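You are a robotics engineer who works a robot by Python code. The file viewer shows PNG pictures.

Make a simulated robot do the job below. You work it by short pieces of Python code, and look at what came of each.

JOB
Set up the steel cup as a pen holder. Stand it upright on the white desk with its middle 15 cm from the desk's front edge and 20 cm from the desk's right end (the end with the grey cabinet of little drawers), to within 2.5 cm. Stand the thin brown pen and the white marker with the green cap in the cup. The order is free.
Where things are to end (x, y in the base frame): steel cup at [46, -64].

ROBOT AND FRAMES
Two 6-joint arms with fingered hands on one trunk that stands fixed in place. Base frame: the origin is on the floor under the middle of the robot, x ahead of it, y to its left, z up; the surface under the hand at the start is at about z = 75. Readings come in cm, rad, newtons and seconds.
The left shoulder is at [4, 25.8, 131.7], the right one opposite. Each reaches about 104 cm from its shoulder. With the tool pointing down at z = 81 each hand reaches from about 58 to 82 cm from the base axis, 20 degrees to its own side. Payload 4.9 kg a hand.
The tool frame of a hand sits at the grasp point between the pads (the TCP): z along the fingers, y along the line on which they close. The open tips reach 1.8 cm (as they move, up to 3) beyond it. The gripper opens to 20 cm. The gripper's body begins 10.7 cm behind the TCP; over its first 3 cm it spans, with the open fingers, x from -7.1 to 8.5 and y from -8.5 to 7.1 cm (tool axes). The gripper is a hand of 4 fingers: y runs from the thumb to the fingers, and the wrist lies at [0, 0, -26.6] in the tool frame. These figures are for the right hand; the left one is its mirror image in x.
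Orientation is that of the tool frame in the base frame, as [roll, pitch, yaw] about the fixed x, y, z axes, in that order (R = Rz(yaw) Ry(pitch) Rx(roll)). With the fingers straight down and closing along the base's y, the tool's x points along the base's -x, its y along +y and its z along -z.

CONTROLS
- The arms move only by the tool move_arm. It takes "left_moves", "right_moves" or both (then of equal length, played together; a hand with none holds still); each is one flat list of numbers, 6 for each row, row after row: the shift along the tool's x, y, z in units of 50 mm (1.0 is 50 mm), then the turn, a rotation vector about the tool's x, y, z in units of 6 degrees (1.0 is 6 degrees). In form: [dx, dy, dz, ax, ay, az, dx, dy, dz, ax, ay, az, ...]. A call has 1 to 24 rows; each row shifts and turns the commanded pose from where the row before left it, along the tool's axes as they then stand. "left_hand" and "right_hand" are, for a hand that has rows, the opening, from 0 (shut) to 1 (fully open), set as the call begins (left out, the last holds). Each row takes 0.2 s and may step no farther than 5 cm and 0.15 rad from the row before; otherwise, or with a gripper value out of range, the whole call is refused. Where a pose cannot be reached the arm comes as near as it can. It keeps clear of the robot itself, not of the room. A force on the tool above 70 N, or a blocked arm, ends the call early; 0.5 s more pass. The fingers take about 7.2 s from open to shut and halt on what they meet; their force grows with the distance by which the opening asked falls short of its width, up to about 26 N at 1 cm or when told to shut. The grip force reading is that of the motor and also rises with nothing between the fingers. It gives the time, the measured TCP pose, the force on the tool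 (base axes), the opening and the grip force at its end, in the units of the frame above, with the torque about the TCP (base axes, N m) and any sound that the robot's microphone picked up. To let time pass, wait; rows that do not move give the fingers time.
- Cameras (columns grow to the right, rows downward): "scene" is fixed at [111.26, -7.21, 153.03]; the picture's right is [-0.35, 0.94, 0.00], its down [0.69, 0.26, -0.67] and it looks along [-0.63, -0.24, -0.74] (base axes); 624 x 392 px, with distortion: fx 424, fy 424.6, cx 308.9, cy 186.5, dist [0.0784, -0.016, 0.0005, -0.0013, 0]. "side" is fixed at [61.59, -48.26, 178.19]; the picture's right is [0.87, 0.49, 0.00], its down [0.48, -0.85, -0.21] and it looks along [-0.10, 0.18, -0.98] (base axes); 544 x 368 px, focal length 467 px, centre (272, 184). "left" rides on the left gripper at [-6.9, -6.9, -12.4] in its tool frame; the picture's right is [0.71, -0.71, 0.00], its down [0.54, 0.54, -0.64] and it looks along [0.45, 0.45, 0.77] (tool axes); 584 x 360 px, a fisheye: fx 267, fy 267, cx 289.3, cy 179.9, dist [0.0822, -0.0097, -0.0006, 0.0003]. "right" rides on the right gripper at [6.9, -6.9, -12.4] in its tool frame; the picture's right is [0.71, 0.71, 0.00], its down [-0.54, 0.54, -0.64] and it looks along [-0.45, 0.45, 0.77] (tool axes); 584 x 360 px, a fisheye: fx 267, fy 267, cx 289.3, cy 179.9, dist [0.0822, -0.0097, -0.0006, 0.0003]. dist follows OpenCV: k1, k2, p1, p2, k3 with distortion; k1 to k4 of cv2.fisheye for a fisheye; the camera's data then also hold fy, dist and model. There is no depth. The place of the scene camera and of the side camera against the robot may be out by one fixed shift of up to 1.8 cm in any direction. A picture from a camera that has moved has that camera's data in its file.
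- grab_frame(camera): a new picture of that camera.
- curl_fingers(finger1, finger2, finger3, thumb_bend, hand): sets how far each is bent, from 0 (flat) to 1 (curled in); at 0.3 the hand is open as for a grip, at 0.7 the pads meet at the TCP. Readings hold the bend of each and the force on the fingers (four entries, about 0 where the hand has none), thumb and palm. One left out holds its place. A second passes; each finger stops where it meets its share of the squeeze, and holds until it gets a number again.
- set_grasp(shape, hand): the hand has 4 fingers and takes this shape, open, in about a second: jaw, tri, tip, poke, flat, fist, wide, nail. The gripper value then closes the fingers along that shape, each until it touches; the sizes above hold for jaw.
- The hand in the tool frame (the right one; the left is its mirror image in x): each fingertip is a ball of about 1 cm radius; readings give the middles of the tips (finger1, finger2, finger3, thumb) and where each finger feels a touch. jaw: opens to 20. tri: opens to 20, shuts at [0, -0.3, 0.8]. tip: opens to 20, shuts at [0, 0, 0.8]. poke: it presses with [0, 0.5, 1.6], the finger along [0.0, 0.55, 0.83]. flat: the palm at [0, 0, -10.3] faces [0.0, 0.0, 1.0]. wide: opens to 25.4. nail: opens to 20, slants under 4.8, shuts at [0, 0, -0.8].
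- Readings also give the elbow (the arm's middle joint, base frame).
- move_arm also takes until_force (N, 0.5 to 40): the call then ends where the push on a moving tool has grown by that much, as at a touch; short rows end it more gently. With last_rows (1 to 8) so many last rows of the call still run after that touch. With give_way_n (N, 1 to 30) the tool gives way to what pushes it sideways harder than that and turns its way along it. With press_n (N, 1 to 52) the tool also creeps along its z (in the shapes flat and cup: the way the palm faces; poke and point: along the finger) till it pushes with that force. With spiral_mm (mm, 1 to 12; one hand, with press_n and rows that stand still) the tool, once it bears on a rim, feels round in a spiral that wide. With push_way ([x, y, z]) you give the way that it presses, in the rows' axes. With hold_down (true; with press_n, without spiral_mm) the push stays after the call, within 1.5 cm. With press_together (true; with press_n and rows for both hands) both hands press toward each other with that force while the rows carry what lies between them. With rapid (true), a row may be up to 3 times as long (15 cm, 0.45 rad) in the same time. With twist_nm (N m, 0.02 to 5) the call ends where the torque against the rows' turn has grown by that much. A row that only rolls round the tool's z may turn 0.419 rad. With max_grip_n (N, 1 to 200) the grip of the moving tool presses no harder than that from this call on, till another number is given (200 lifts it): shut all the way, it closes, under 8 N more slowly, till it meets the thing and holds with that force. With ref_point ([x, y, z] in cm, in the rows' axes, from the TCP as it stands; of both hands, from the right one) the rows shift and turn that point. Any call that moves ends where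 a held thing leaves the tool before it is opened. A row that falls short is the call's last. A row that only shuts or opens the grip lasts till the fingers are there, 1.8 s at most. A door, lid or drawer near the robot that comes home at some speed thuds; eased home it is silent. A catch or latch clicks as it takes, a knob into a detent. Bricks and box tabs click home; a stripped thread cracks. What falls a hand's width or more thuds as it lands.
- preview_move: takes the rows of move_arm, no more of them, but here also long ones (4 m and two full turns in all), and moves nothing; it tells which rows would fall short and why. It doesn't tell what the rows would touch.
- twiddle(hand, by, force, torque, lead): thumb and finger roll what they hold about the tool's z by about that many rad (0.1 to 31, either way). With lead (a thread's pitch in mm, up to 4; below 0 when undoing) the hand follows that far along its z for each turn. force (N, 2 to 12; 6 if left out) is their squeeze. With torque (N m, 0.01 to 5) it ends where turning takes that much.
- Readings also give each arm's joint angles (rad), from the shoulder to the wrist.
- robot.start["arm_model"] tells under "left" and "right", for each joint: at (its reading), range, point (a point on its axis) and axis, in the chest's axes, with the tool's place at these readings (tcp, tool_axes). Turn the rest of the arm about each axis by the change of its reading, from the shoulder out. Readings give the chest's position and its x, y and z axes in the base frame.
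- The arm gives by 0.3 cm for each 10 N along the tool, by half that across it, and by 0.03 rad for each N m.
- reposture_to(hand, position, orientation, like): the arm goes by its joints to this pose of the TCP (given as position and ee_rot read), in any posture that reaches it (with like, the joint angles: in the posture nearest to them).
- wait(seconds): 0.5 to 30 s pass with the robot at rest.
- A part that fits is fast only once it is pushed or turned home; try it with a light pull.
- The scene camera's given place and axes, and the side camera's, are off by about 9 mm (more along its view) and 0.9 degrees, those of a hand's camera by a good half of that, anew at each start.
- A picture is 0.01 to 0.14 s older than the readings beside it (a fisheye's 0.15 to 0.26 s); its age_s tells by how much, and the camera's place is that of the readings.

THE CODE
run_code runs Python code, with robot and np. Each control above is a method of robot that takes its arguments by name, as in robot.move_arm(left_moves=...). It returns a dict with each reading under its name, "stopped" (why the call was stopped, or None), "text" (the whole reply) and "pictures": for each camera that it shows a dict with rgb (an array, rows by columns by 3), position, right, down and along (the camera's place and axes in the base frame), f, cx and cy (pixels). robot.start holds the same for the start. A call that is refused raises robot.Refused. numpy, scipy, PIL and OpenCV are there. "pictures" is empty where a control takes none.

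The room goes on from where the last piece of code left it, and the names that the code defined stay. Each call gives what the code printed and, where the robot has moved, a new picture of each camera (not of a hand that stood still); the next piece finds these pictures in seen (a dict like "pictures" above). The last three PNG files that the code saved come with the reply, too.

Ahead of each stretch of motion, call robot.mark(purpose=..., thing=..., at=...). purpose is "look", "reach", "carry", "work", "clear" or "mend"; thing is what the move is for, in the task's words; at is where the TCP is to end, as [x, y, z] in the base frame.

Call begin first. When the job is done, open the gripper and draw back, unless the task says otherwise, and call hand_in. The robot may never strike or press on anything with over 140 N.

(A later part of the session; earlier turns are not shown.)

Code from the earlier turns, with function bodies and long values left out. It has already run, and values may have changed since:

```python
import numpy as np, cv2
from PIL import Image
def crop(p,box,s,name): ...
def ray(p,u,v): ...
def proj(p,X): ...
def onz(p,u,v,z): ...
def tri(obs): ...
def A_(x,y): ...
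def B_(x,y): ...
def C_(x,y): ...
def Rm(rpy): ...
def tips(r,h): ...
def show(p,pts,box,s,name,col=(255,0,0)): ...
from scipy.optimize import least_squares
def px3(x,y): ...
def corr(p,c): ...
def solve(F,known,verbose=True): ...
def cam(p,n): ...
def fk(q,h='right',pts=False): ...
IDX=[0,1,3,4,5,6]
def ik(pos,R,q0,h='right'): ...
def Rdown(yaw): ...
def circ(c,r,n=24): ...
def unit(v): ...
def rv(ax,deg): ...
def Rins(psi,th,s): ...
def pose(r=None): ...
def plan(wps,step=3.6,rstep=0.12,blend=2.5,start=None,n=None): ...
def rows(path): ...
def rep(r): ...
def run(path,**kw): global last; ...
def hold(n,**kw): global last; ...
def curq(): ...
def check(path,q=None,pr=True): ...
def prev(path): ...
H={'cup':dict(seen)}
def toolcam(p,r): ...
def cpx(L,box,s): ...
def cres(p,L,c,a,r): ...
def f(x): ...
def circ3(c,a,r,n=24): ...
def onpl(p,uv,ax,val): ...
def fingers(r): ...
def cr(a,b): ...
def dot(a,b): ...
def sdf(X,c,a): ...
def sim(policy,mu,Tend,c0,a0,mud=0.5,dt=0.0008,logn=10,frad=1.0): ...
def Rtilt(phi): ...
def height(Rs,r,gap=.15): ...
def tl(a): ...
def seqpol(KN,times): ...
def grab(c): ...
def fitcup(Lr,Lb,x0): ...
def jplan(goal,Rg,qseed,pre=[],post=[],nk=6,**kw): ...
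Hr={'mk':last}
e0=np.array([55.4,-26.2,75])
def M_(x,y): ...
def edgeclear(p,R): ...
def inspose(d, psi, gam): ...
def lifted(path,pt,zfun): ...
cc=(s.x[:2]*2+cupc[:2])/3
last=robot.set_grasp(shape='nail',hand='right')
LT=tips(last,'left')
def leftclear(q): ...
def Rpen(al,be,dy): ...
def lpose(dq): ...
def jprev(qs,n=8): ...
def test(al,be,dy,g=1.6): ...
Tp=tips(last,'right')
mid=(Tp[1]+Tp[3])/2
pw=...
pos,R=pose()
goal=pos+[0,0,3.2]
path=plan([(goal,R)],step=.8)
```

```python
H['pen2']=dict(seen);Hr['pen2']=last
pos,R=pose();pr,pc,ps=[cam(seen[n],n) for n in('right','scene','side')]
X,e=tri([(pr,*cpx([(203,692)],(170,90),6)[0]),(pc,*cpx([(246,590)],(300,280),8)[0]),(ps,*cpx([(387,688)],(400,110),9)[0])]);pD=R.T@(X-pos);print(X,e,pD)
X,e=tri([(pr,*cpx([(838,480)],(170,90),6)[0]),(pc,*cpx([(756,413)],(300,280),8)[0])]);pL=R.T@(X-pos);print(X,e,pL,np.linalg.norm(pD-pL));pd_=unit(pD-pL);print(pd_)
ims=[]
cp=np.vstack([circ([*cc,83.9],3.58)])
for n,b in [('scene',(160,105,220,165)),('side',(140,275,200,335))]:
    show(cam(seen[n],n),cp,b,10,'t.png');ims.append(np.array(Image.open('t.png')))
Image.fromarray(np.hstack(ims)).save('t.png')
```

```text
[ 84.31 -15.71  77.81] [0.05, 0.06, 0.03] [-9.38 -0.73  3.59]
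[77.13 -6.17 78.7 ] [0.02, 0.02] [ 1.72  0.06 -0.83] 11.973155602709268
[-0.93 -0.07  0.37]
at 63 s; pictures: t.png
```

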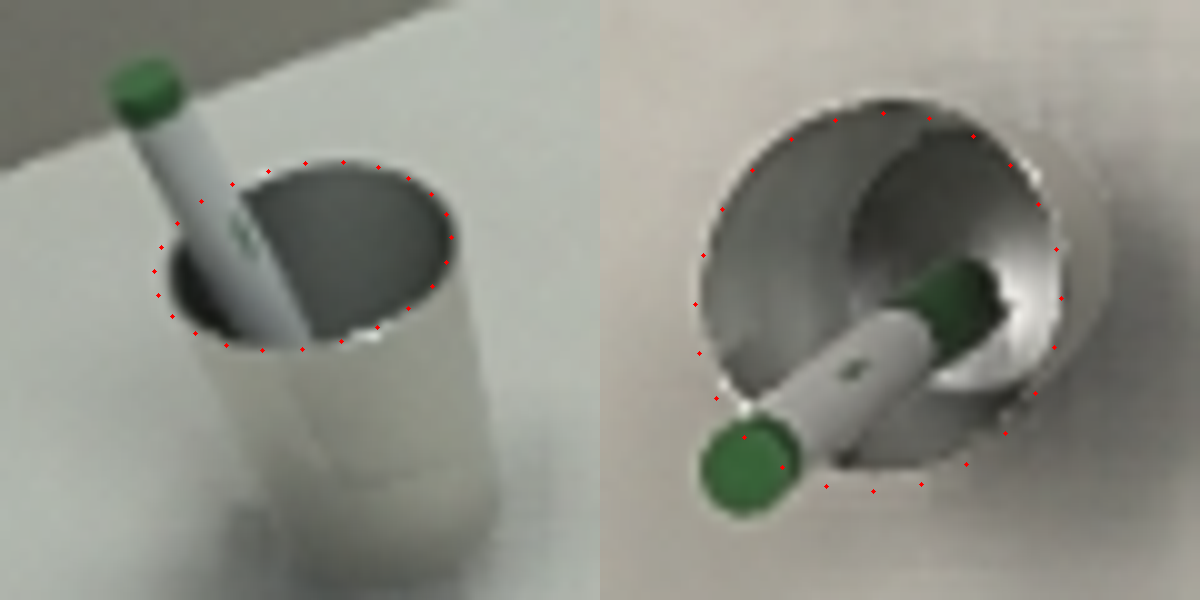

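```python
mtop,e=tri([(pc,*cpx([(143,78)],(160,105),10)[0]),(ps,*cpx([(146,469)],(140,275),10)[0])]);mbot=onz(ps,*cpx([(362,300)],(140,275),10)[0],76.2);print(mtop,e,mbot,np.linalg.norm(mtop-mbot))
cc=np.array([46.16,-64.85])
Ri,hh=inspose(pd_,-90,14);print(Ri)
hovI=np.r_[cc+[-.8,1.6],86.2]-Ri@pD;print(hovI)
RN=Rdown(152)@rv([0,1,0],-17);RM=Rdown(172)@rv([0,1,0],-16)
pre=[([74,-15,80.2],RN),([66,-25,82.8],RM)]
qa=curq()
for p,R_ in pre: qa,_=ik(np.array(p,float),R_,qa)
qb,e=ik(hovI,Ri,[0,.78,0,1.9,.68,-2.37,-2.26]);print(qb,e)
seg=[fk(qa*(1-t)+qb*t) for t in np.linspace(0,1,9)]
seg=lifted(seg,pD,lambda t,a,b:a+(b-a)*t+1.8*np.sin(np.pi*t))
car=plan(pre+seg[1:-1]+[(hovI,Ri)],n=24,blend=2)
qq=curq();lc=[]
for p,R_ in car:
    qq,e=ik(p,R_,qq);a=p+R_@[12.06,0,.4];b=p+R_@pD;lc.append(leftclear(qq))
    print(p,'f1',a,round((a-e0)@[.809,-.588,0]+.7,1),'pen',b,round((b[:2]-[75.4,-36.2])@[.809,-.588],1),'f3z',round((p+R_@[-12.6,0,.3])[2],1),qq[[0,1,3,5]],round(e,2),lc[-1])
r_=np.array(rows(car)).reshape(-1,6);print(np.linalg.norm(r_[:,:3],axis=1).max()*5,np.radians(np.linalg.norm(r_[:,3:],axis=1).max()*6))
prev(car)
```

```text
[ 46.43 -67.92  88.73] [0.0, 0.0] [ 46.41 -65.38  76.2 ] 12.785425091906024
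[[ 0.07 -1.    0.  ]
 [-0.58 -0.04 -0.81]
 [ 0.81  0.06 -0.58]]
[ 45.3  -65.82  95.94]
[-0.02  0.76  0.    1.92  0.75 -2.45 -2.32] 1.898580574824193e-10
[78.33 -7.63 78.44] f1 [71.38  1.37 74.39] -2.6 pen [ 84.31 -15.71  77.81] -4.8 f3z 82.0 [ 0.85 -0.31  0.58 -1.45] 0.0 6.0
[77.7 -8.7 78.7] f1 [70.22 -0.15 74.63] -2.6 pen [ 84.11 -16.44  78.09] -4.6 f3z 82.3 [ 0.8  -0.31  0.69 -1.51] 0.0 6.1
[ 76.44 -10.84  79.21] f1 [67.96 -3.28 75.15] -2.6 pen [ 83.65 -17.85  78.61] -4.1 f3z 82.8 [ 0.72 -0.29  0.84 -1.6 ] 0.0 4.5
[ 74.98 -13.31  79.8 ] f1 [65.5  -7.01 75.8 ] -2.4 pen [ 83.   -19.38  79.17] -3.7 f3z 83.3 [ 0.65 -0.26  0.98 -1.68] 0.0 2.8
[ 73.16 -16.    80.46] f1 [ 62.91 -10.95  76.57] -2.2 pen [ 81.83 -21.08  79.76] -3.7 f3z 83.8 [ 0.58 -0.23  1.13 -1.77] 0.0 1.6
[ 70.78 -19.02  81.25] f1 [ 60.02 -15.12  77.42] -2.1 pen [ 79.94 -23.13  80.49] -4.0 f3z 84.6 [ 0.49 -0.19  1.3  -1.85] 0.0 2.0
[ 68.33 -22.1   82.05] f1 [ 57.2  -19.37  78.28] -1.9 pen [ 77.88 -25.2   81.23] -4.5 f3z 85.3 [ 0.42 -0.12  1.44 -1.93] 0.0 4.3
[ 66.1  -25.3   82.85] f1 [ 54.7  -23.8   79.18] -1.3 pen [ 75.91 -27.41  81.97] -4.8 f3z 86.0 [ 0.37 -0.05  1.55 -2.02] 0.0 7.2
[ 64.5  -28.86  83.69] f1 [ 52.93 -28.7   80.28] 0.2 pen [ 74.44 -30.1   82.64] -4.4 f3z 86.6 [ 0.35  0.01  1.6  -2.09] 0.0 9.2
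[ 63.04 -32.47  84.58] f1 [ 51.41 -33.66  81.62] 1.9 pen [ 73.02 -32.87  83.26] -3.9 f3z 87.0 [ 0.33  0.07  1.64 -2.16] 0.0 11.0
[ 61.52 -35.98  85.6 ] f1 [ 49.95 -38.5   83.29] 3.5 pen [ 71.43 -35.55  83.86] -3.6 f3z 87.3 [ 0.31  0.12  1.68 -2.24] 0.0 12.8
[ 59.98 -39.36  86.68] f1 [ 48.62 -43.14  85.17] 5.2 pen [ 69.71 -38.15  84.4 ] -3.5 f3z 87.6 [ 0.3   0.18  1.72 -2.3 ] 0.0 14.7
[ 58.44 -42.55  87.81] f1 [ 47.44 -47.47  87.24] 6.8 pen [ 67.89 -40.62  84.88] -3.5 f3z 87.7 [ 0.28  0.24  1.75 -2.36] 0.0 16.5
[ 56.93 -45.57  88.94] f1 [ 46.44 -51.51  89.41] 8.3 pen [ 65.97 -43.02  85.3 ] -3.6 f3z 87.8 [ 0.26  0.3   1.78 -2.42] 0.0 18.2
[ 55.46 -48.4   90.06] f1 [ 45.62 -55.21  91.65] 9.8 pen [ 63.97 -45.32  85.64] -3.9 f3z 87.8 [ 0.24  0.36  1.81 -2.47] 0.0 19.9
[ 54.03 -51.07  91.13] f1 [ 45.   -58.58  93.87] 11.3 pen [ 61.9  -47.57  85.92] -4.2 f3z 87.6 [ 0.22  0.42  1.84 -2.5 ] 0.0 21.4
[ 52.65 -53.54  92.14] f1 [ 44.56 -61.6   96.04] 12.7 pen [ 59.79 -49.75  86.12] -4.7 f3z 87.5 [ 0.2   0.48  1.86 -2.53] 0.0 22.9
[ 51.34 -55.85  93.05] f1 [ 44.32 -64.27  98.09] 14.1 pen [ 57.63 -51.89  86.25] -5.1 f3z 87.2 [ 0.17  0.54  1.87 -2.54] 0.0 24.2
[ 50.11 -57.96  93.85] f1 [ 44.27 -66.58  99.96] 15.4 pen [ 55.47 -53.96  86.32] -5.7 f3z 86.9 [ 0.14  0.59  1.89 -2.55] 0.0 25.4
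[ 48.95 -59.91  94.54] f1 [ 44.39 -68.55 101.62] 16.7 pen [ 53.3  -56.    86.34] -6.2 f3z 86.6 [ 0.11  0.63  1.9  -2.54] 0.0 26.6
[ 47.89 -61.67  95.08] f1 [ 44.68 -70.17 103.02] 17.9 pen [ 51.16 -57.96  86.31] -6.8 f3z 86.3 [ 0.08  0.67  1.91 -2.53] 0.0 27.6
[ 46.89 -63.28  95.5 ] f1 [ 45.1  -71.49 104.16] 19.0 pen [ 49.05 -59.88  86.27] -7.4 f3z 86.0 [ 0.04  0.71  1.92 -2.5 ] 0.0 28.5
[ 46.09 -64.56  95.73] f1 [ 45.61 -72.39 104.91] 19.9 pen [ 47.2  -61.54  86.19] -7.9 f3z 85.7 [ 0.01  0.73  1.92 -2.48] 0.0 29.3
[ 45.56 -65.4   95.87] f1 [ 45.97 -72.91 105.31] 20.5 pen [ 45.97 -62.67  86.18] -8.2 f3z 85.6 [-0.01  0.75  1.92 -2.46] 0.0 29.8
[ 45.3  -65.82  95.94] f1 [ 46.15 -73.15 105.48] 20.8 pen [ 45.36 -63.25  86.2 ] -8.4 f3z 85.5 [-0.02  0.76  1.92 -2.45] 0.0 30.1
4.012908650371832 0.13378852125903906
right hand would fall short: row 2, 3, 4, 5, 6, 7, 8, 9, 10, 11, 12, 13, 14, 15, 16, 17, 18, 19, 23, 24 (row 2: the arm would meet the robot's body; short by 2.1 cm and 0.105 rad; another posture of the arm reaches the last pose)
right fingertips at the last pose, as now bent (base frame): [[46.4, -73.1, 105.5], [44.2, -65.1, 96.5], [44.6, -58.7, 85.7], [46.8, -64.9, 96.4]]
at 63 s; pictures: scene, side
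```

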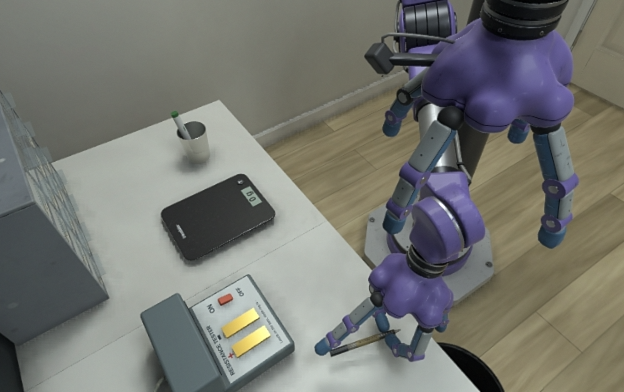

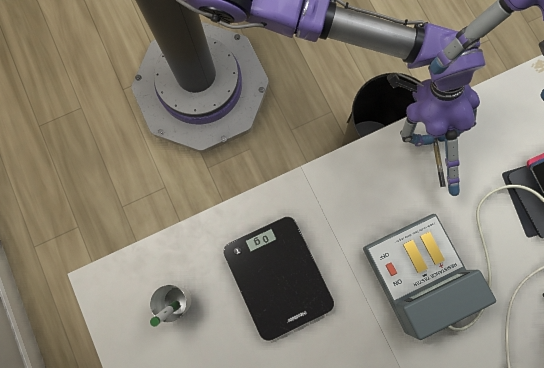

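```python
qs=ik(*pose(),curq())[0]
def dtester(X):
    a=(X[...,:2]-[75.4,-36.2])@[.809,-.588];b=(X[...,:2]-[75.4,-36.2])@[.588,.809]
    top=78.6+np.clip(a,0,12)*.25
    return np.sqrt(np.minimum(a,0)**2+(np.minimum(b,0)+np.maximum(b-17,0))**2+np.maximum(X[...,2]-top,0)**2)
def ddesk(X): return np.hypot(np.minimum((X-e0)@[.809,-.588,0]+.7,0),np.maximum(X[...,2]-75.1,0))
def metrics(q):
    p,R_,PP=fk(q,pts=True);w=PP[5]
    lcl=min(np.linalg.norm(LT-w,axis=1).min()-7,np.linalg.norm(np.linspace(PP[3],w,30)[:,None]-LT[None],axis=2).min()-5.5)
    pen=p+np.linspace(pL,pD,6)@R_.T
    return q[1]+.205+.3*(q[0]-.51),lcl,ddesk(p+np.array([[12.06,0,.4],[10.6,0,-2.1]])@R_.T).min()-1.1,dtester(pen).min()-.5,ddesk(pen).min()-.5
K=8
def knots(x):
    Z=np.zeros((K,7));Z[:,IDX]=x.reshape(K,6);return np.vstack([qs,Z,qe])
qe=ik(*car[9],[.33,.07,0,1.64,.8,-2.16,-.8])[0]
def cost(x):
    Z=knots(x);r=list((np.diff(Z,2,axis=0)*[30,30,0,15,8,8,6]).ravel())
    for q in Z[1:-1]:
        m=metrics(q);r+=[300*min(0,m[0]-.005),3*min(0,m[1]-3.8),3*min(0,m[2]-1.8),3*min(0,m[3]-3.3),3*min(0,m[4]-2.5)]
    return r
s=least_squares(cost,np.linspace(qs,qe,K+2)[1:-1][:,IDX].ravel(),max_nfev=25);Z=knots(s.x)
for q in Z: print(q,np.array(metrics(q)))
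car2=plan([fk(q) for q in Z[1:]]+car[10:],n=30,blend=1.2)
qq=qs
for p,R_ in car2:
    qq,e=ik(p,R_,qq);print(p,p+R_@pD,np.array(metrics(qq)))
r_=np.array(rows(car2)).reshape(-1,6);print(np.linalg.norm(r_[:,:3],axis=1).max()*5,np.radians(np.linalg.norm(r_[:,3:],axis=1).max()*6))
car3=plan([fk(q) for q in Z[1:]]+car[10:],n=24,blend=1.2)
r_=np.array(rows(car3)).reshape(-1,6);print(np.linalg.norm(r_[:,:3],axis=1).max()*5,np.radians(np.linalg.norm(r_[:,3:],axis=1).max()*6))
prev(car3)
```

```text
[ 0.85 -0.31  0.    0.58 -0.03 -1.45  0.05] [-0.01  7.51  1.48  6.33  2.21]
[ 0.8  -0.28  0.    0.72  0.12 -1.48 -0.11] [0.01 6.33 1.79 6.99 2.49]
[ 0.74 -0.25  0.    0.84  0.26 -1.51 -0.26] [0.03 4.59 2.36 7.2  2.5 ]
[ 0.68 -0.21  0.    0.95  0.38 -1.56 -0.39] [0.05 3.8  2.58 6.67 2.61]
[ 0.62 -0.17  0.    1.07  0.48 -1.62 -0.51] [0.07 3.8  2.45 5.36 3.19]
[ 0.56 -0.12  0.    1.18  0.56 -1.7  -0.62] [0.1  4.62 2.15 3.69 4.  ]
[ 0.5  -0.08  0.    1.3   0.61 -1.8  -0.71] [0.13 6.1  1.94 3.3  4.82]
[ 0.45 -0.03  0.    1.41  0.64 -1.91 -0.79] [0.16 8.03 2.3  3.71 5.62]
[ 0.39  0.02  0.    1.53  0.66 -2.03 -0.87] [ 0.19 10.19  3.43  4.43  6.52]
[ 0.33  0.07  0.    1.64  0.66 -2.16 -0.93] [ 0.22 12.46  5.42  5.57  7.66]
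[78.33 -7.63 78.44] [ 84.31 -15.71  77.81] [-0.01  7.51  1.48  6.33  2.21]
[78.48 -7.62 78.78] [ 84.75 -15.45  77.91] [-0.    7.7   1.55  6.53  2.31]
[78.63 -7.72 79.38] [ 85.47 -14.99  78.06] [0.01 6.1  1.85 6.96 2.46]
[78.28 -8.38 79.76] [ 85.79 -14.88  78.11] [0.03 4.55 2.33 7.08 2.51]
[77.41 -9.8  80.04] [ 85.58 -15.42  78.28] [0.05 3.75 2.54 6.53 2.68]
[ 76.14 -12.08  80.46] [ 84.9  -16.77  78.84] [0.07 3.77 2.42 5.21 3.24]
[ 74.55 -14.9   80.95] [ 83.76 -18.73  79.58] [0.1  4.54 2.15 3.68 3.98]
[ 72.86 -17.78  81.38] [ 82.37 -20.89  80.23] [0.12 5.66 1.97 3.24 4.63]
[ 71.12 -20.62  81.81] [ 80.83 -23.11  80.79] [0.14 6.88 2.04 3.47 5.19]
[ 69.34 -23.44  82.27] [ 79.18 -25.37  81.31] [0.16 8.17 2.41 3.78 5.71]
[ 67.51 -26.21  82.83] [ 77.43 -27.64  81.84] [0.18 9.42 3.05 4.2  6.24]
[ 65.63 -28.91  83.5 ] [ 75.59 -29.88  82.42] [ 0.19 10.69  3.91  4.72  6.82]
[ 63.73 -31.57  84.31] [ 73.71 -32.1   83.05] [ 0.21 11.98  5.03  5.34  7.45]
[ 62.21 -34.4   85.15] [ 72.16 -34.34  83.6 ] [ 0.25 13.45  6.33  5.74  8.  ]
[ 60.91 -37.3   86.03] [ 70.77 -36.56  84.08] [ 0.29 15.01  7.82  6.68  8.48]
[ 59.63 -40.09  86.94] [ 69.3  -38.7   84.51] [ 0.34 16.56  9.45  8.36  8.91]
[ 58.34 -42.74  87.89] [ 67.76 -40.77  84.91] [ 0.38 18.06 11.19 10.41  9.31]
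[ 57.08 -45.28  88.83] [ 66.15 -42.78  85.26] [ 0.43 19.53 13.01 12.66  9.66]
[ 55.83 -47.68  89.77] [ 64.49 -44.72  85.55] [ 0.47 20.92 14.88 15.    9.95]
[ 54.62 -49.96  90.69] [ 62.77 -46.62  85.8 ] [ 0.52 22.25 16.75 17.39 10.2 ]
[ 53.45 -52.11  91.56] [ 61.02 -48.48  86.  ] [ 0.56 23.51 18.6  19.81 10.4 ]
[ 52.31 -54.14  92.37] [ 59.23 -50.3   86.15] [ 0.6  24.69 20.38 22.24 10.55]
[ 51.23 -56.05  93.12] [ 57.42 -52.08  86.25] [ 0.64 25.8  22.07 24.68 10.65]
[ 50.19 -57.82  93.8 ] [ 55.61 -53.82  86.3 ] [ 0.68 26.83 23.64 27.1  10.7 ]
[ 49.21 -59.47  94.38] [ 53.79 -55.53  86.32] [ 0.71 27.78 25.06 29.51 10.72]
[ 48.3  -60.99  94.87] [ 51.98 -57.19  86.31] [ 0.74 28.66 26.3  31.88 10.71]
[ 47.44 -62.4   95.27] [ 50.2  -58.82  86.27] [ 0.76 29.47 27.36 34.22 10.67]
[ 46.64 -63.69  95.57] [ 48.45 -60.41  86.23] [ 0.78 30.24 28.21 36.52 10.63]
[ 45.96 -64.76  95.76] [ 46.9  -61.81  86.18] [ 0.79 30.9  28.81 38.56 10.58]
[ 45.52 -65.46  95.88] [ 45.87 -62.76  86.19] [ 0.8  31.38 29.14 39.94 10.58]
[ 45.3  -65.82  95.94] [ 45.36 -63.25  86.2 ] [ 0.81 31.64 29.28 40.64 10.6 ]
3.3646343619198644 0.1121475891006674
4.277118671499105 0.14256081395297626
every row is in reach
right fingertips at the last pose, as now bent (base frame): [[46.4, -73.1, 105.6], [44.2, -65.1, 96.5], [44.6, -58.7, 85.7], [46.8, -64.9, 96.4]]
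at 63 s; pictures: scene, side
```

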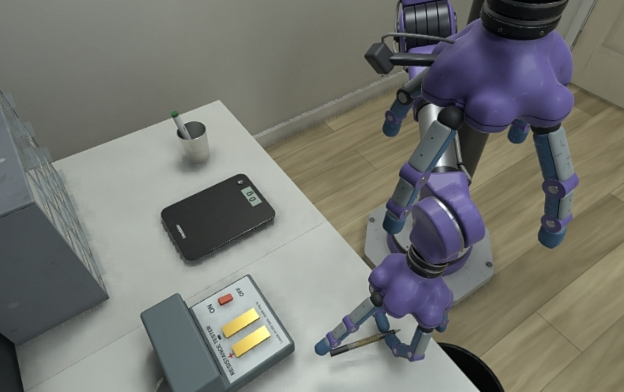

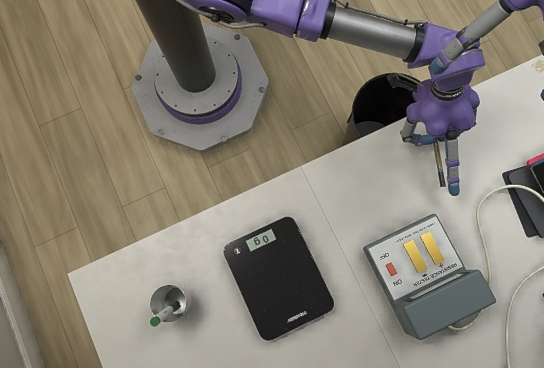

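```python
robot.mark(purpose='carry',thing='thin brown pen',at=[hovI[0],hovI[1],87.2])
run(car3)
pos,R=pose()
pts=np.vstack([circ([*cc,83.9],3.58),pos+R@pD,pos+R@pL,tips(last,'right')])
gr,gs=grab('right'),grab('scene')
show(cam(gr,'right'),pts,(150,130,350,300),6,'a.png')
show(cam(gs,'scene'),pts,(145,60,245,170),9,'b.png')
```

```text
{'position': [45.63, -65.74, 95.92], 'ee_rot': [3.036, -0.945, -1.44], 'contact_force': [-0.6, -0.5, 0.2], 'wrist_torque': [-0.01, 0.02, 0.03], 'width': 0.65, 'grasp_force': 4.8, 'shape': 'nail', 'bend': [0.22, 0.74, 0.18, 0.63], 'finger forces': [0.0, 3.3, 0.0, 0.0, 3.7, 0.1], 'fingertips': [[12.06, -0.04, 0.38], [0.02, 1.3, -0.8], [-12.56, -0.01, 0.34], [0.01, -1.34, -0.73]], 'touch': [None, [0.11, 0.51, -0.65], None, [-0.01, -0.48, -0.6]], 'joint angles': [-0.009, 0.744, 0.0, 1.915, 0.726, -2.443, -2.34], 'elbow': [7.0, -51.23, 104.05]} stopped: None t 68.1
["right joints allow a turn about the tool's z of: [5.236, -0.524]"]
at 68 s; pictures: scene, right, side, a.png, b.png
```

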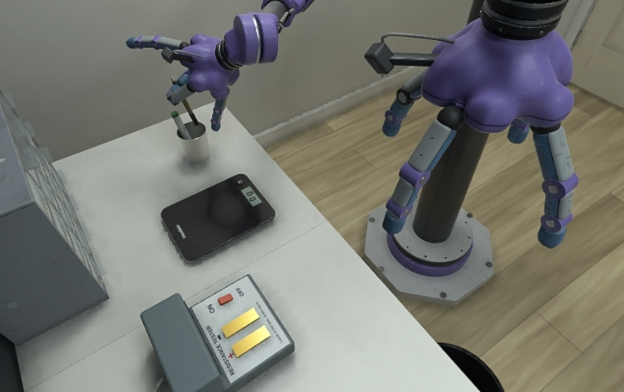

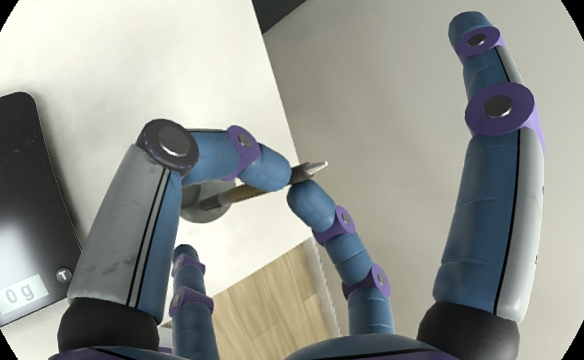

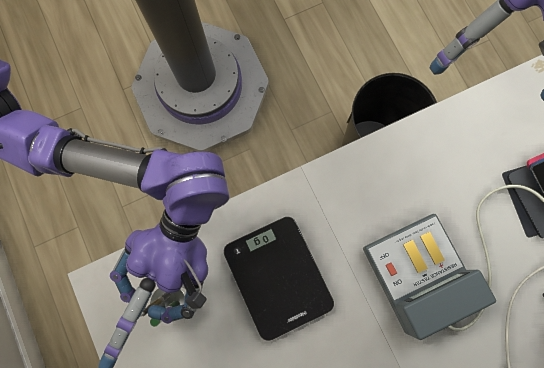

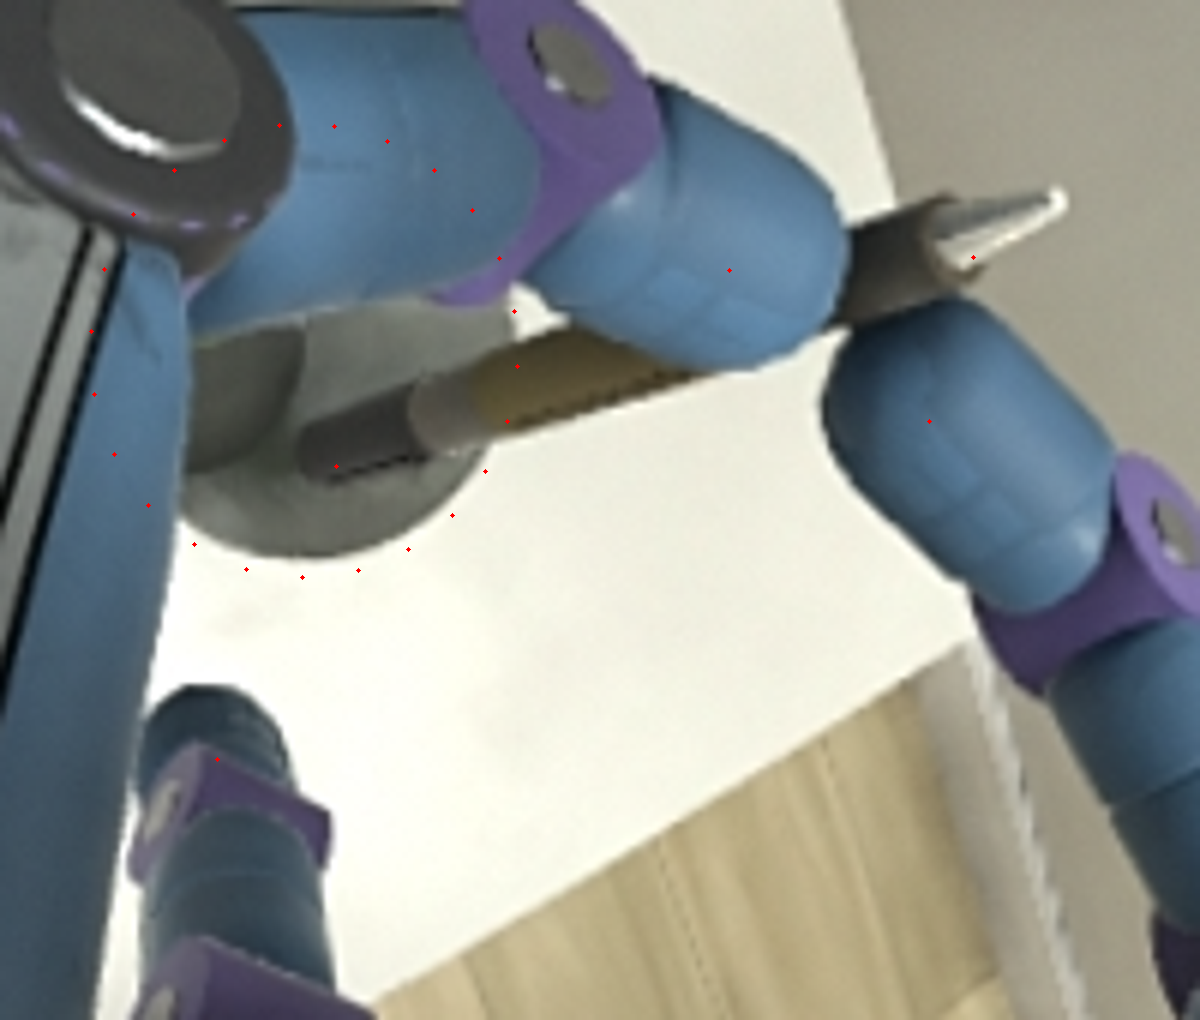

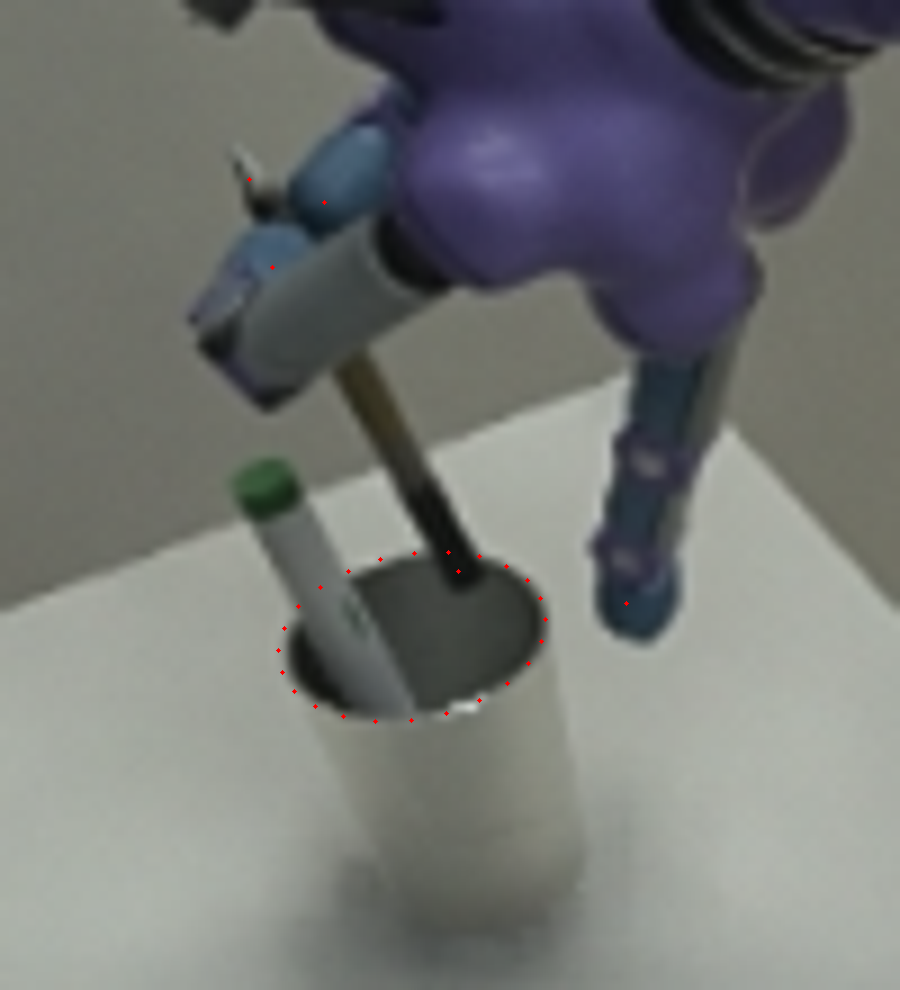

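```python
R2,_=inspose(pd_,-90,13)
w2=np.r_[cc+[-.8,1.35],77.55]-R2@pD
print(w2,'open f3',w2+R2@[-14.5,0,-1.2],'f3',w2+R2@[-12.56,0,.34],'pinch',w2+R2@[0,1.3,-.8],w2+R2@[0,-1.3,-.8])
ML=np.linspace(mbot,mtop,40)
print('finger-marker',min(np.linalg.norm(ML-(w2+R2@[0,y,-.8]),axis=1).min() for y in (-2.2,-1.3,1.3)),'pen-marker',np.linalg.norm(ML[:,None]-(w2+np.linspace(pL,pD,30)@R2.T)[None],axis=2).min())
path=plan([(w2,R2)],step=1.0)
if prev(path):
    robot.mark(purpose='carry',thing='thin brown pen',at=list(w2))
    run(path,until_force=4)
    pos,R=pose();print(pos+R@pD,pos+R@[-14.5,0,-1.2])
    show(grab('right'),[],(150,100,400,310),5,'a.png');show(grab('scene'),[],(145,75,245,185),9,'b.png')
```

```text
[ 45.3  -65.89  87.33] open f3 [ 44.27 -56.69  76.11] f3 [ 44.4  -59.05  76.83] pinch [ 44.   -65.29  87.86] [ 46.59 -65.18  87.71]
finger-marker 2.483024568091889 pen-marker 2.086852862355238
every row is in reach
right fingertips at the last pose, as now bent (base frame): [[46.0, -73.0, 97.1], [43.9, -65.2, 87.9], [44.3, -59.0, 77.0], [46.5, -65.1, 87.8]]
{'position': [45.33, -65.82, 87.41], 'ee_rot': [3.043, -0.961, -1.446], 'contact_force': [0.0, 0.5, 0.5], 'wrist_torque': [0.0, 0.01, -0.04], 'width': 0.66, 'grasp_force': 4.8, 'shape': 'nail', 'bend': [0.22, 0.74, 0.18, 0.63], 'finger forces': [0.0, 3.7, 0.0, 0.0, 3.6, 0.0], 'fingertips': [[12.06, -0.04, 0.38], [0.02, 1.3, -0.8], [-12.56, -0.01, 0.34], [-0.05, -1.2, -0.82]], 'touch': [None, [0.12, 0.5, -0.59], None, [-0.01, -0.59, -0.38]], 'joint angles': [-0.059, 0.599, 0.0, 1.782, 0.375, -2.15, -2.492], 'elbow': [5.49, -46.76, 101.02]} stopped: None t 72.0
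["right joints allow a turn about the tool's z of: [5.411, -0.524]"]
[ 45.4  -63.41  77.63] [ 44.29 -56.59  76.21]
at 72 s; pictures: scene, right, side, a.png, b.png
```

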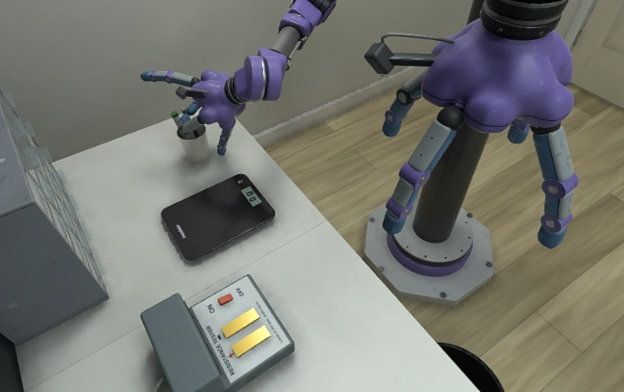

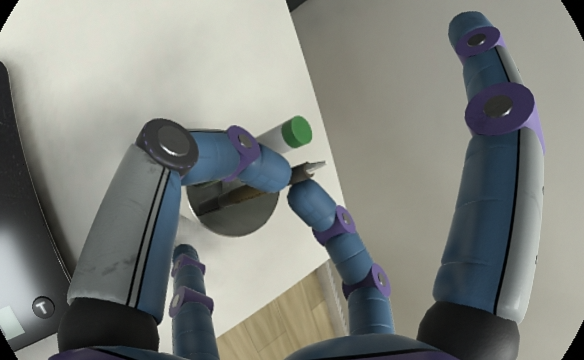

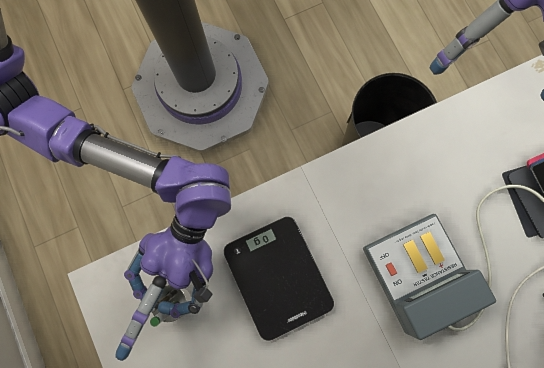

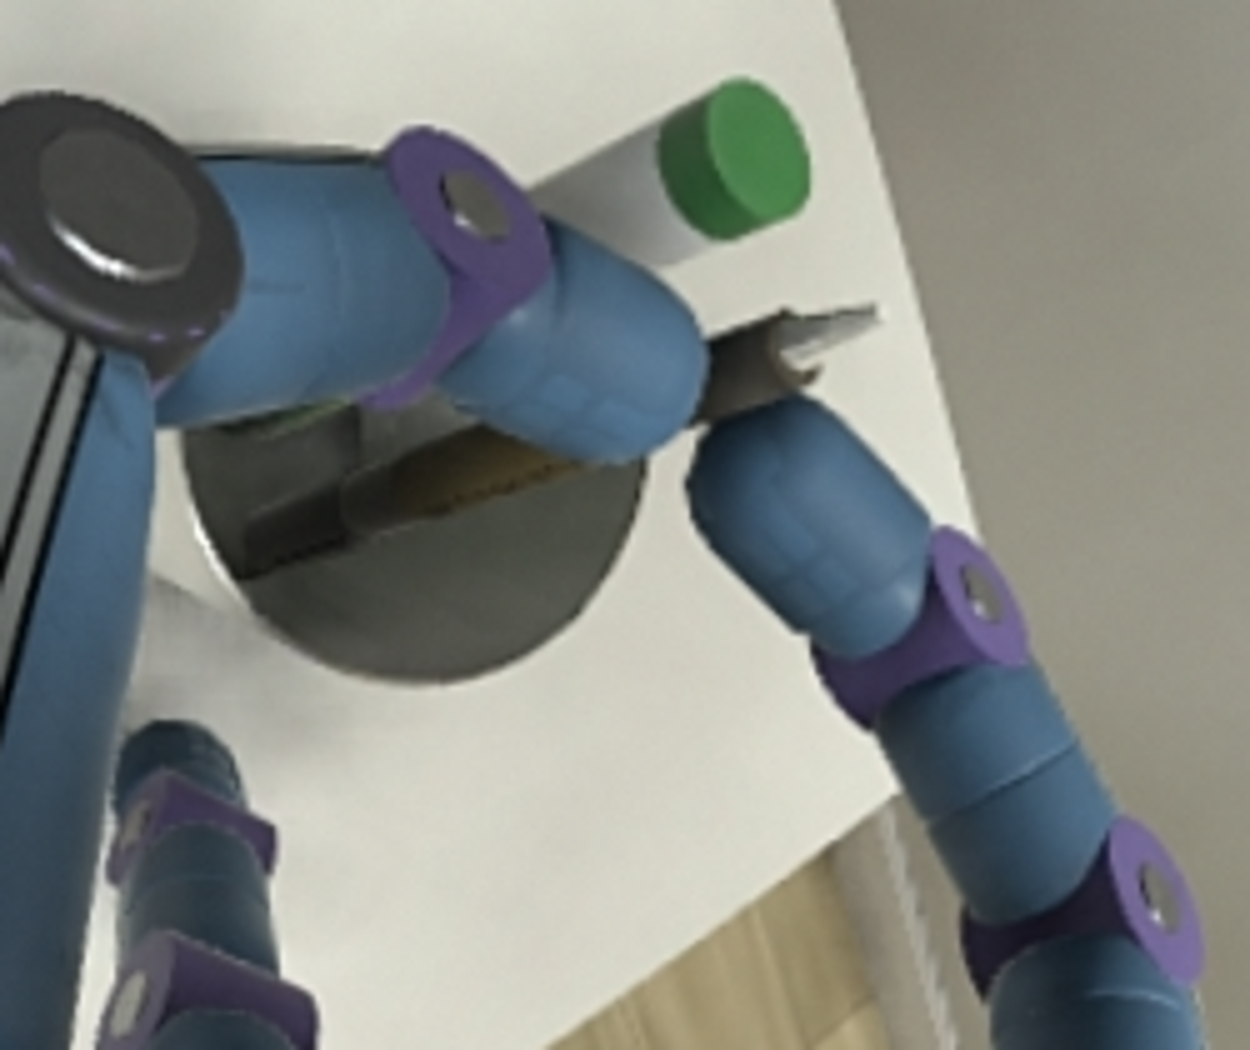

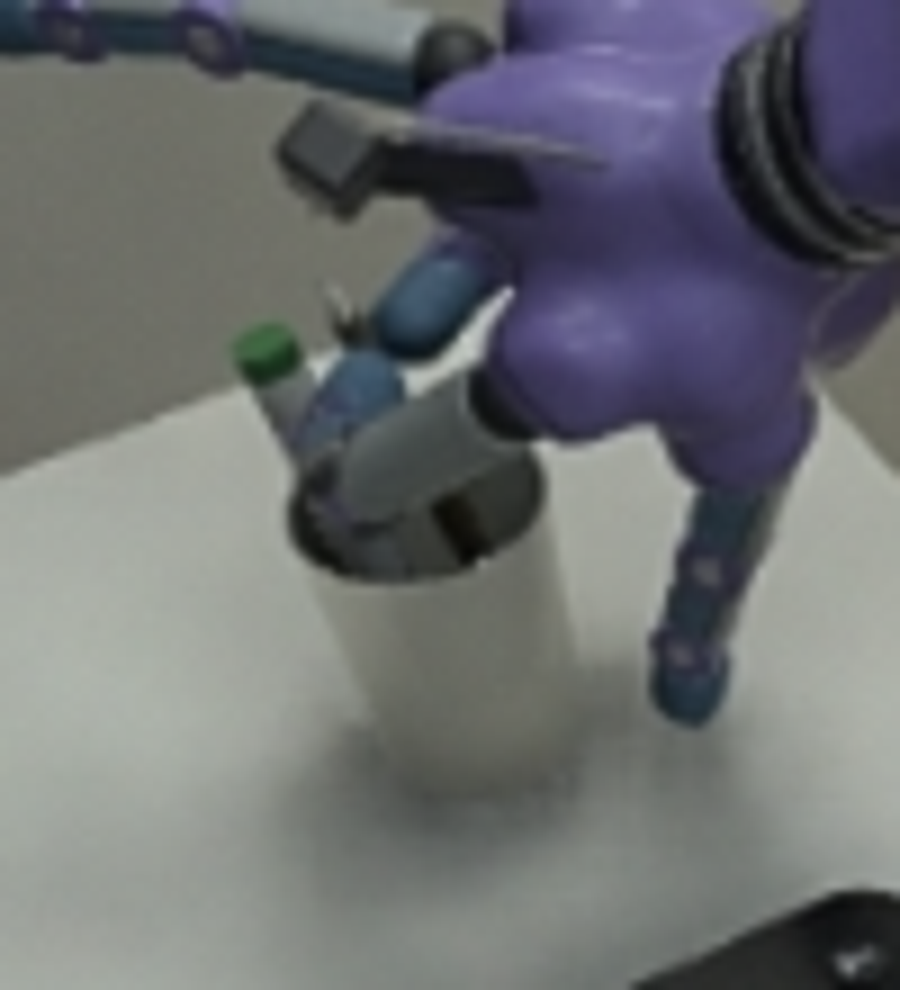

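```python
pos,R=pose();end=pos+[3,11,13]
path=plan([(pos+[.5,4,5],R),(end,R)],step=2.2,blend=1.5)
if prev(path):
    robot.mark(purpose='clear',thing='thin brown pen',at=list(end))
    hold(1,right_hand=0.18)
    if last['right_width']>2.5 and max(last['right_finger forces'])<1.5:
        run(path,right_hand=0.6)
```

```text
every row is in reach
right fingertips at the last pose, as now bent (base frame): [[49.1, -62.0, 110.1], [47.0, -54.2, 100.9], [47.4, -48.0, 90.0], [49.5, -54.1, 100.8]]
{'position': [45.33, -65.81, 87.42], 'ee_rot': [3.043, -0.961, -1.448], 'contact_force': [-0.1, 0.1, 0.5], 'mean force': [-0.04, 0.1, 0.07], 'wrist_torque': [-0.01, 0.03, 0.01], 'width': 3.49, 'grasp_force': 0.1, 'shape': 'nail', 'bend': [0.0, 0.69, 0.0, 0.58], 'finger forces': [0.1, 0.0, 0.0, 0.0, 0.0, 0.1], 'fingertips': [[14.45, -0.02, -1.32], [-0.02, 2.73, -0.77], [-14.49, 0.09, -1.28], [-0.07, -2.75, -0.84]], 'joint angles': [-0.059, 0.599, 0.0, 1.782, 0.375, -2.15, -2.492], 'elbow': [5.44, -46.75, 100.6]} stopped: None t 73.5
["right joints allow a turn about the tool's z of: [5.411, -0.524]"]
{'position': [48.23, -54.71, 100.38], 'ee_rot': [3.044, -0.961, -1.447], 'contact_force': [1.2, -0.3, 0.6], 'wrist_torque': [-0.05, -0.03, 0.05], 'width': 11.98, 'grasp_force': 0.1, 'shape': 'nail', 'bend': [0.0, 0.46, 0.0, 0.46], 'finger forces': [0.1, 0.0, 0.1, 0.0, 0.0, 0.0], 'fingertips': [[14.65, 0.03, -1.3], [-0.07, 6.98, 0.8], [-14.59, 0.0, -1.28], [-0.01, -6.9, 0.76]], 'joint angles': [0.161, 0.298, 0.0, 1.991, 0.34, -2.621, -2.543], 'elbow': [12.95, -37.05, 97.03]} stopped: None t 75.9
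["right joints allow a turn about the tool's z of: [5.411, -0.349]"]
at 76 s; pictures: scene, right, side
```

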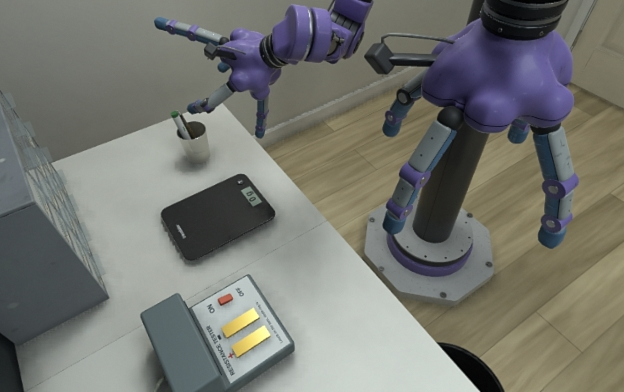

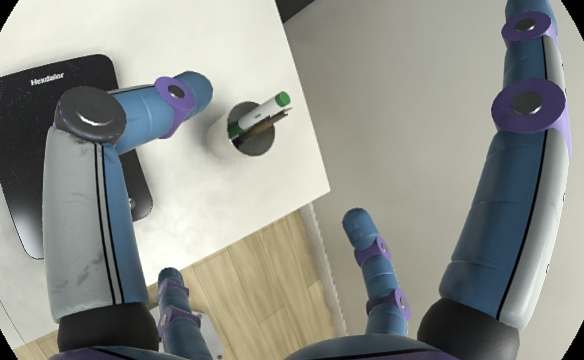

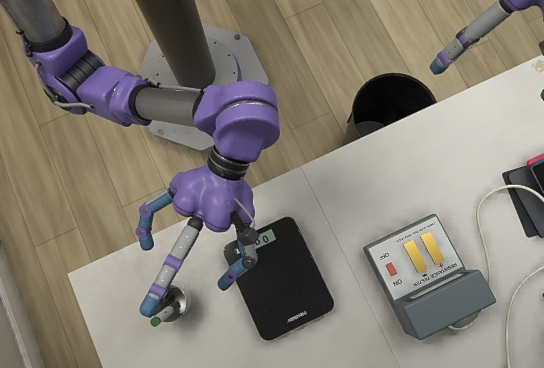

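```python
pr,pc,ps=[cam(seen[n],n) for n in('right','scene','side')]
cp=circ([*cc,83.9],3.58)
ims=[]
for p_,b,s_ in [(pc,(160,105,220,165),10),(pr,(195,75,315,195),5)]:
    show(p_,cp,b,s_,'t.png');ims.append(np.array(Image.open('t.png')))
Image.fromarray(np.hstack(ims)).save('t.png')
def dl(a,b): d=unit((b-a)[:2]);v=cc-a[:2];return abs(d[0]*v[1]-d[1]*v[0])
print('scene: front',dl(onz(pc,219,99.5,75),onz(pc,326,221,75)),'right end',dl(onz(pc,219,99.5,75),onz(pc,55,162,75)))
print('hand: front',dl(onz(pr,330,190,75),onz(pr,190,269,75)),'right end',dl(onz(pr,330,190,75),onz(pr,282,25,75)))
```

```text
scene: front 15.353270243930627 right end 19.09978044272708
hand: front 15.868611404930952 right end 19.45691511255768
at 76 s; pictures: t.png
```

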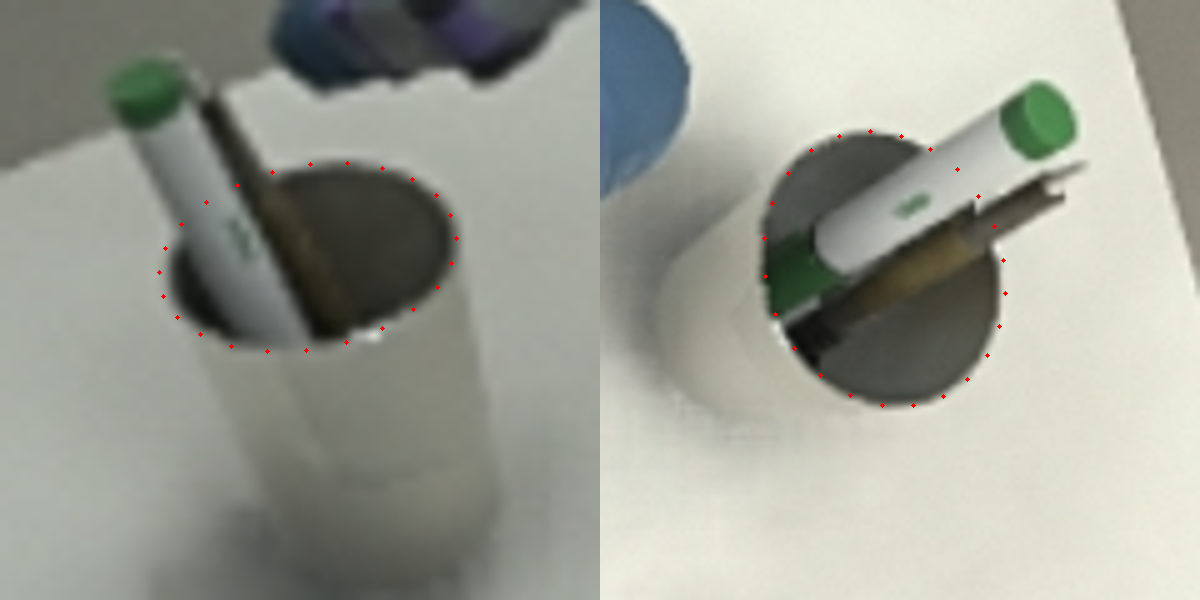

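Request:
hand_in()

```text
Handed in.
```

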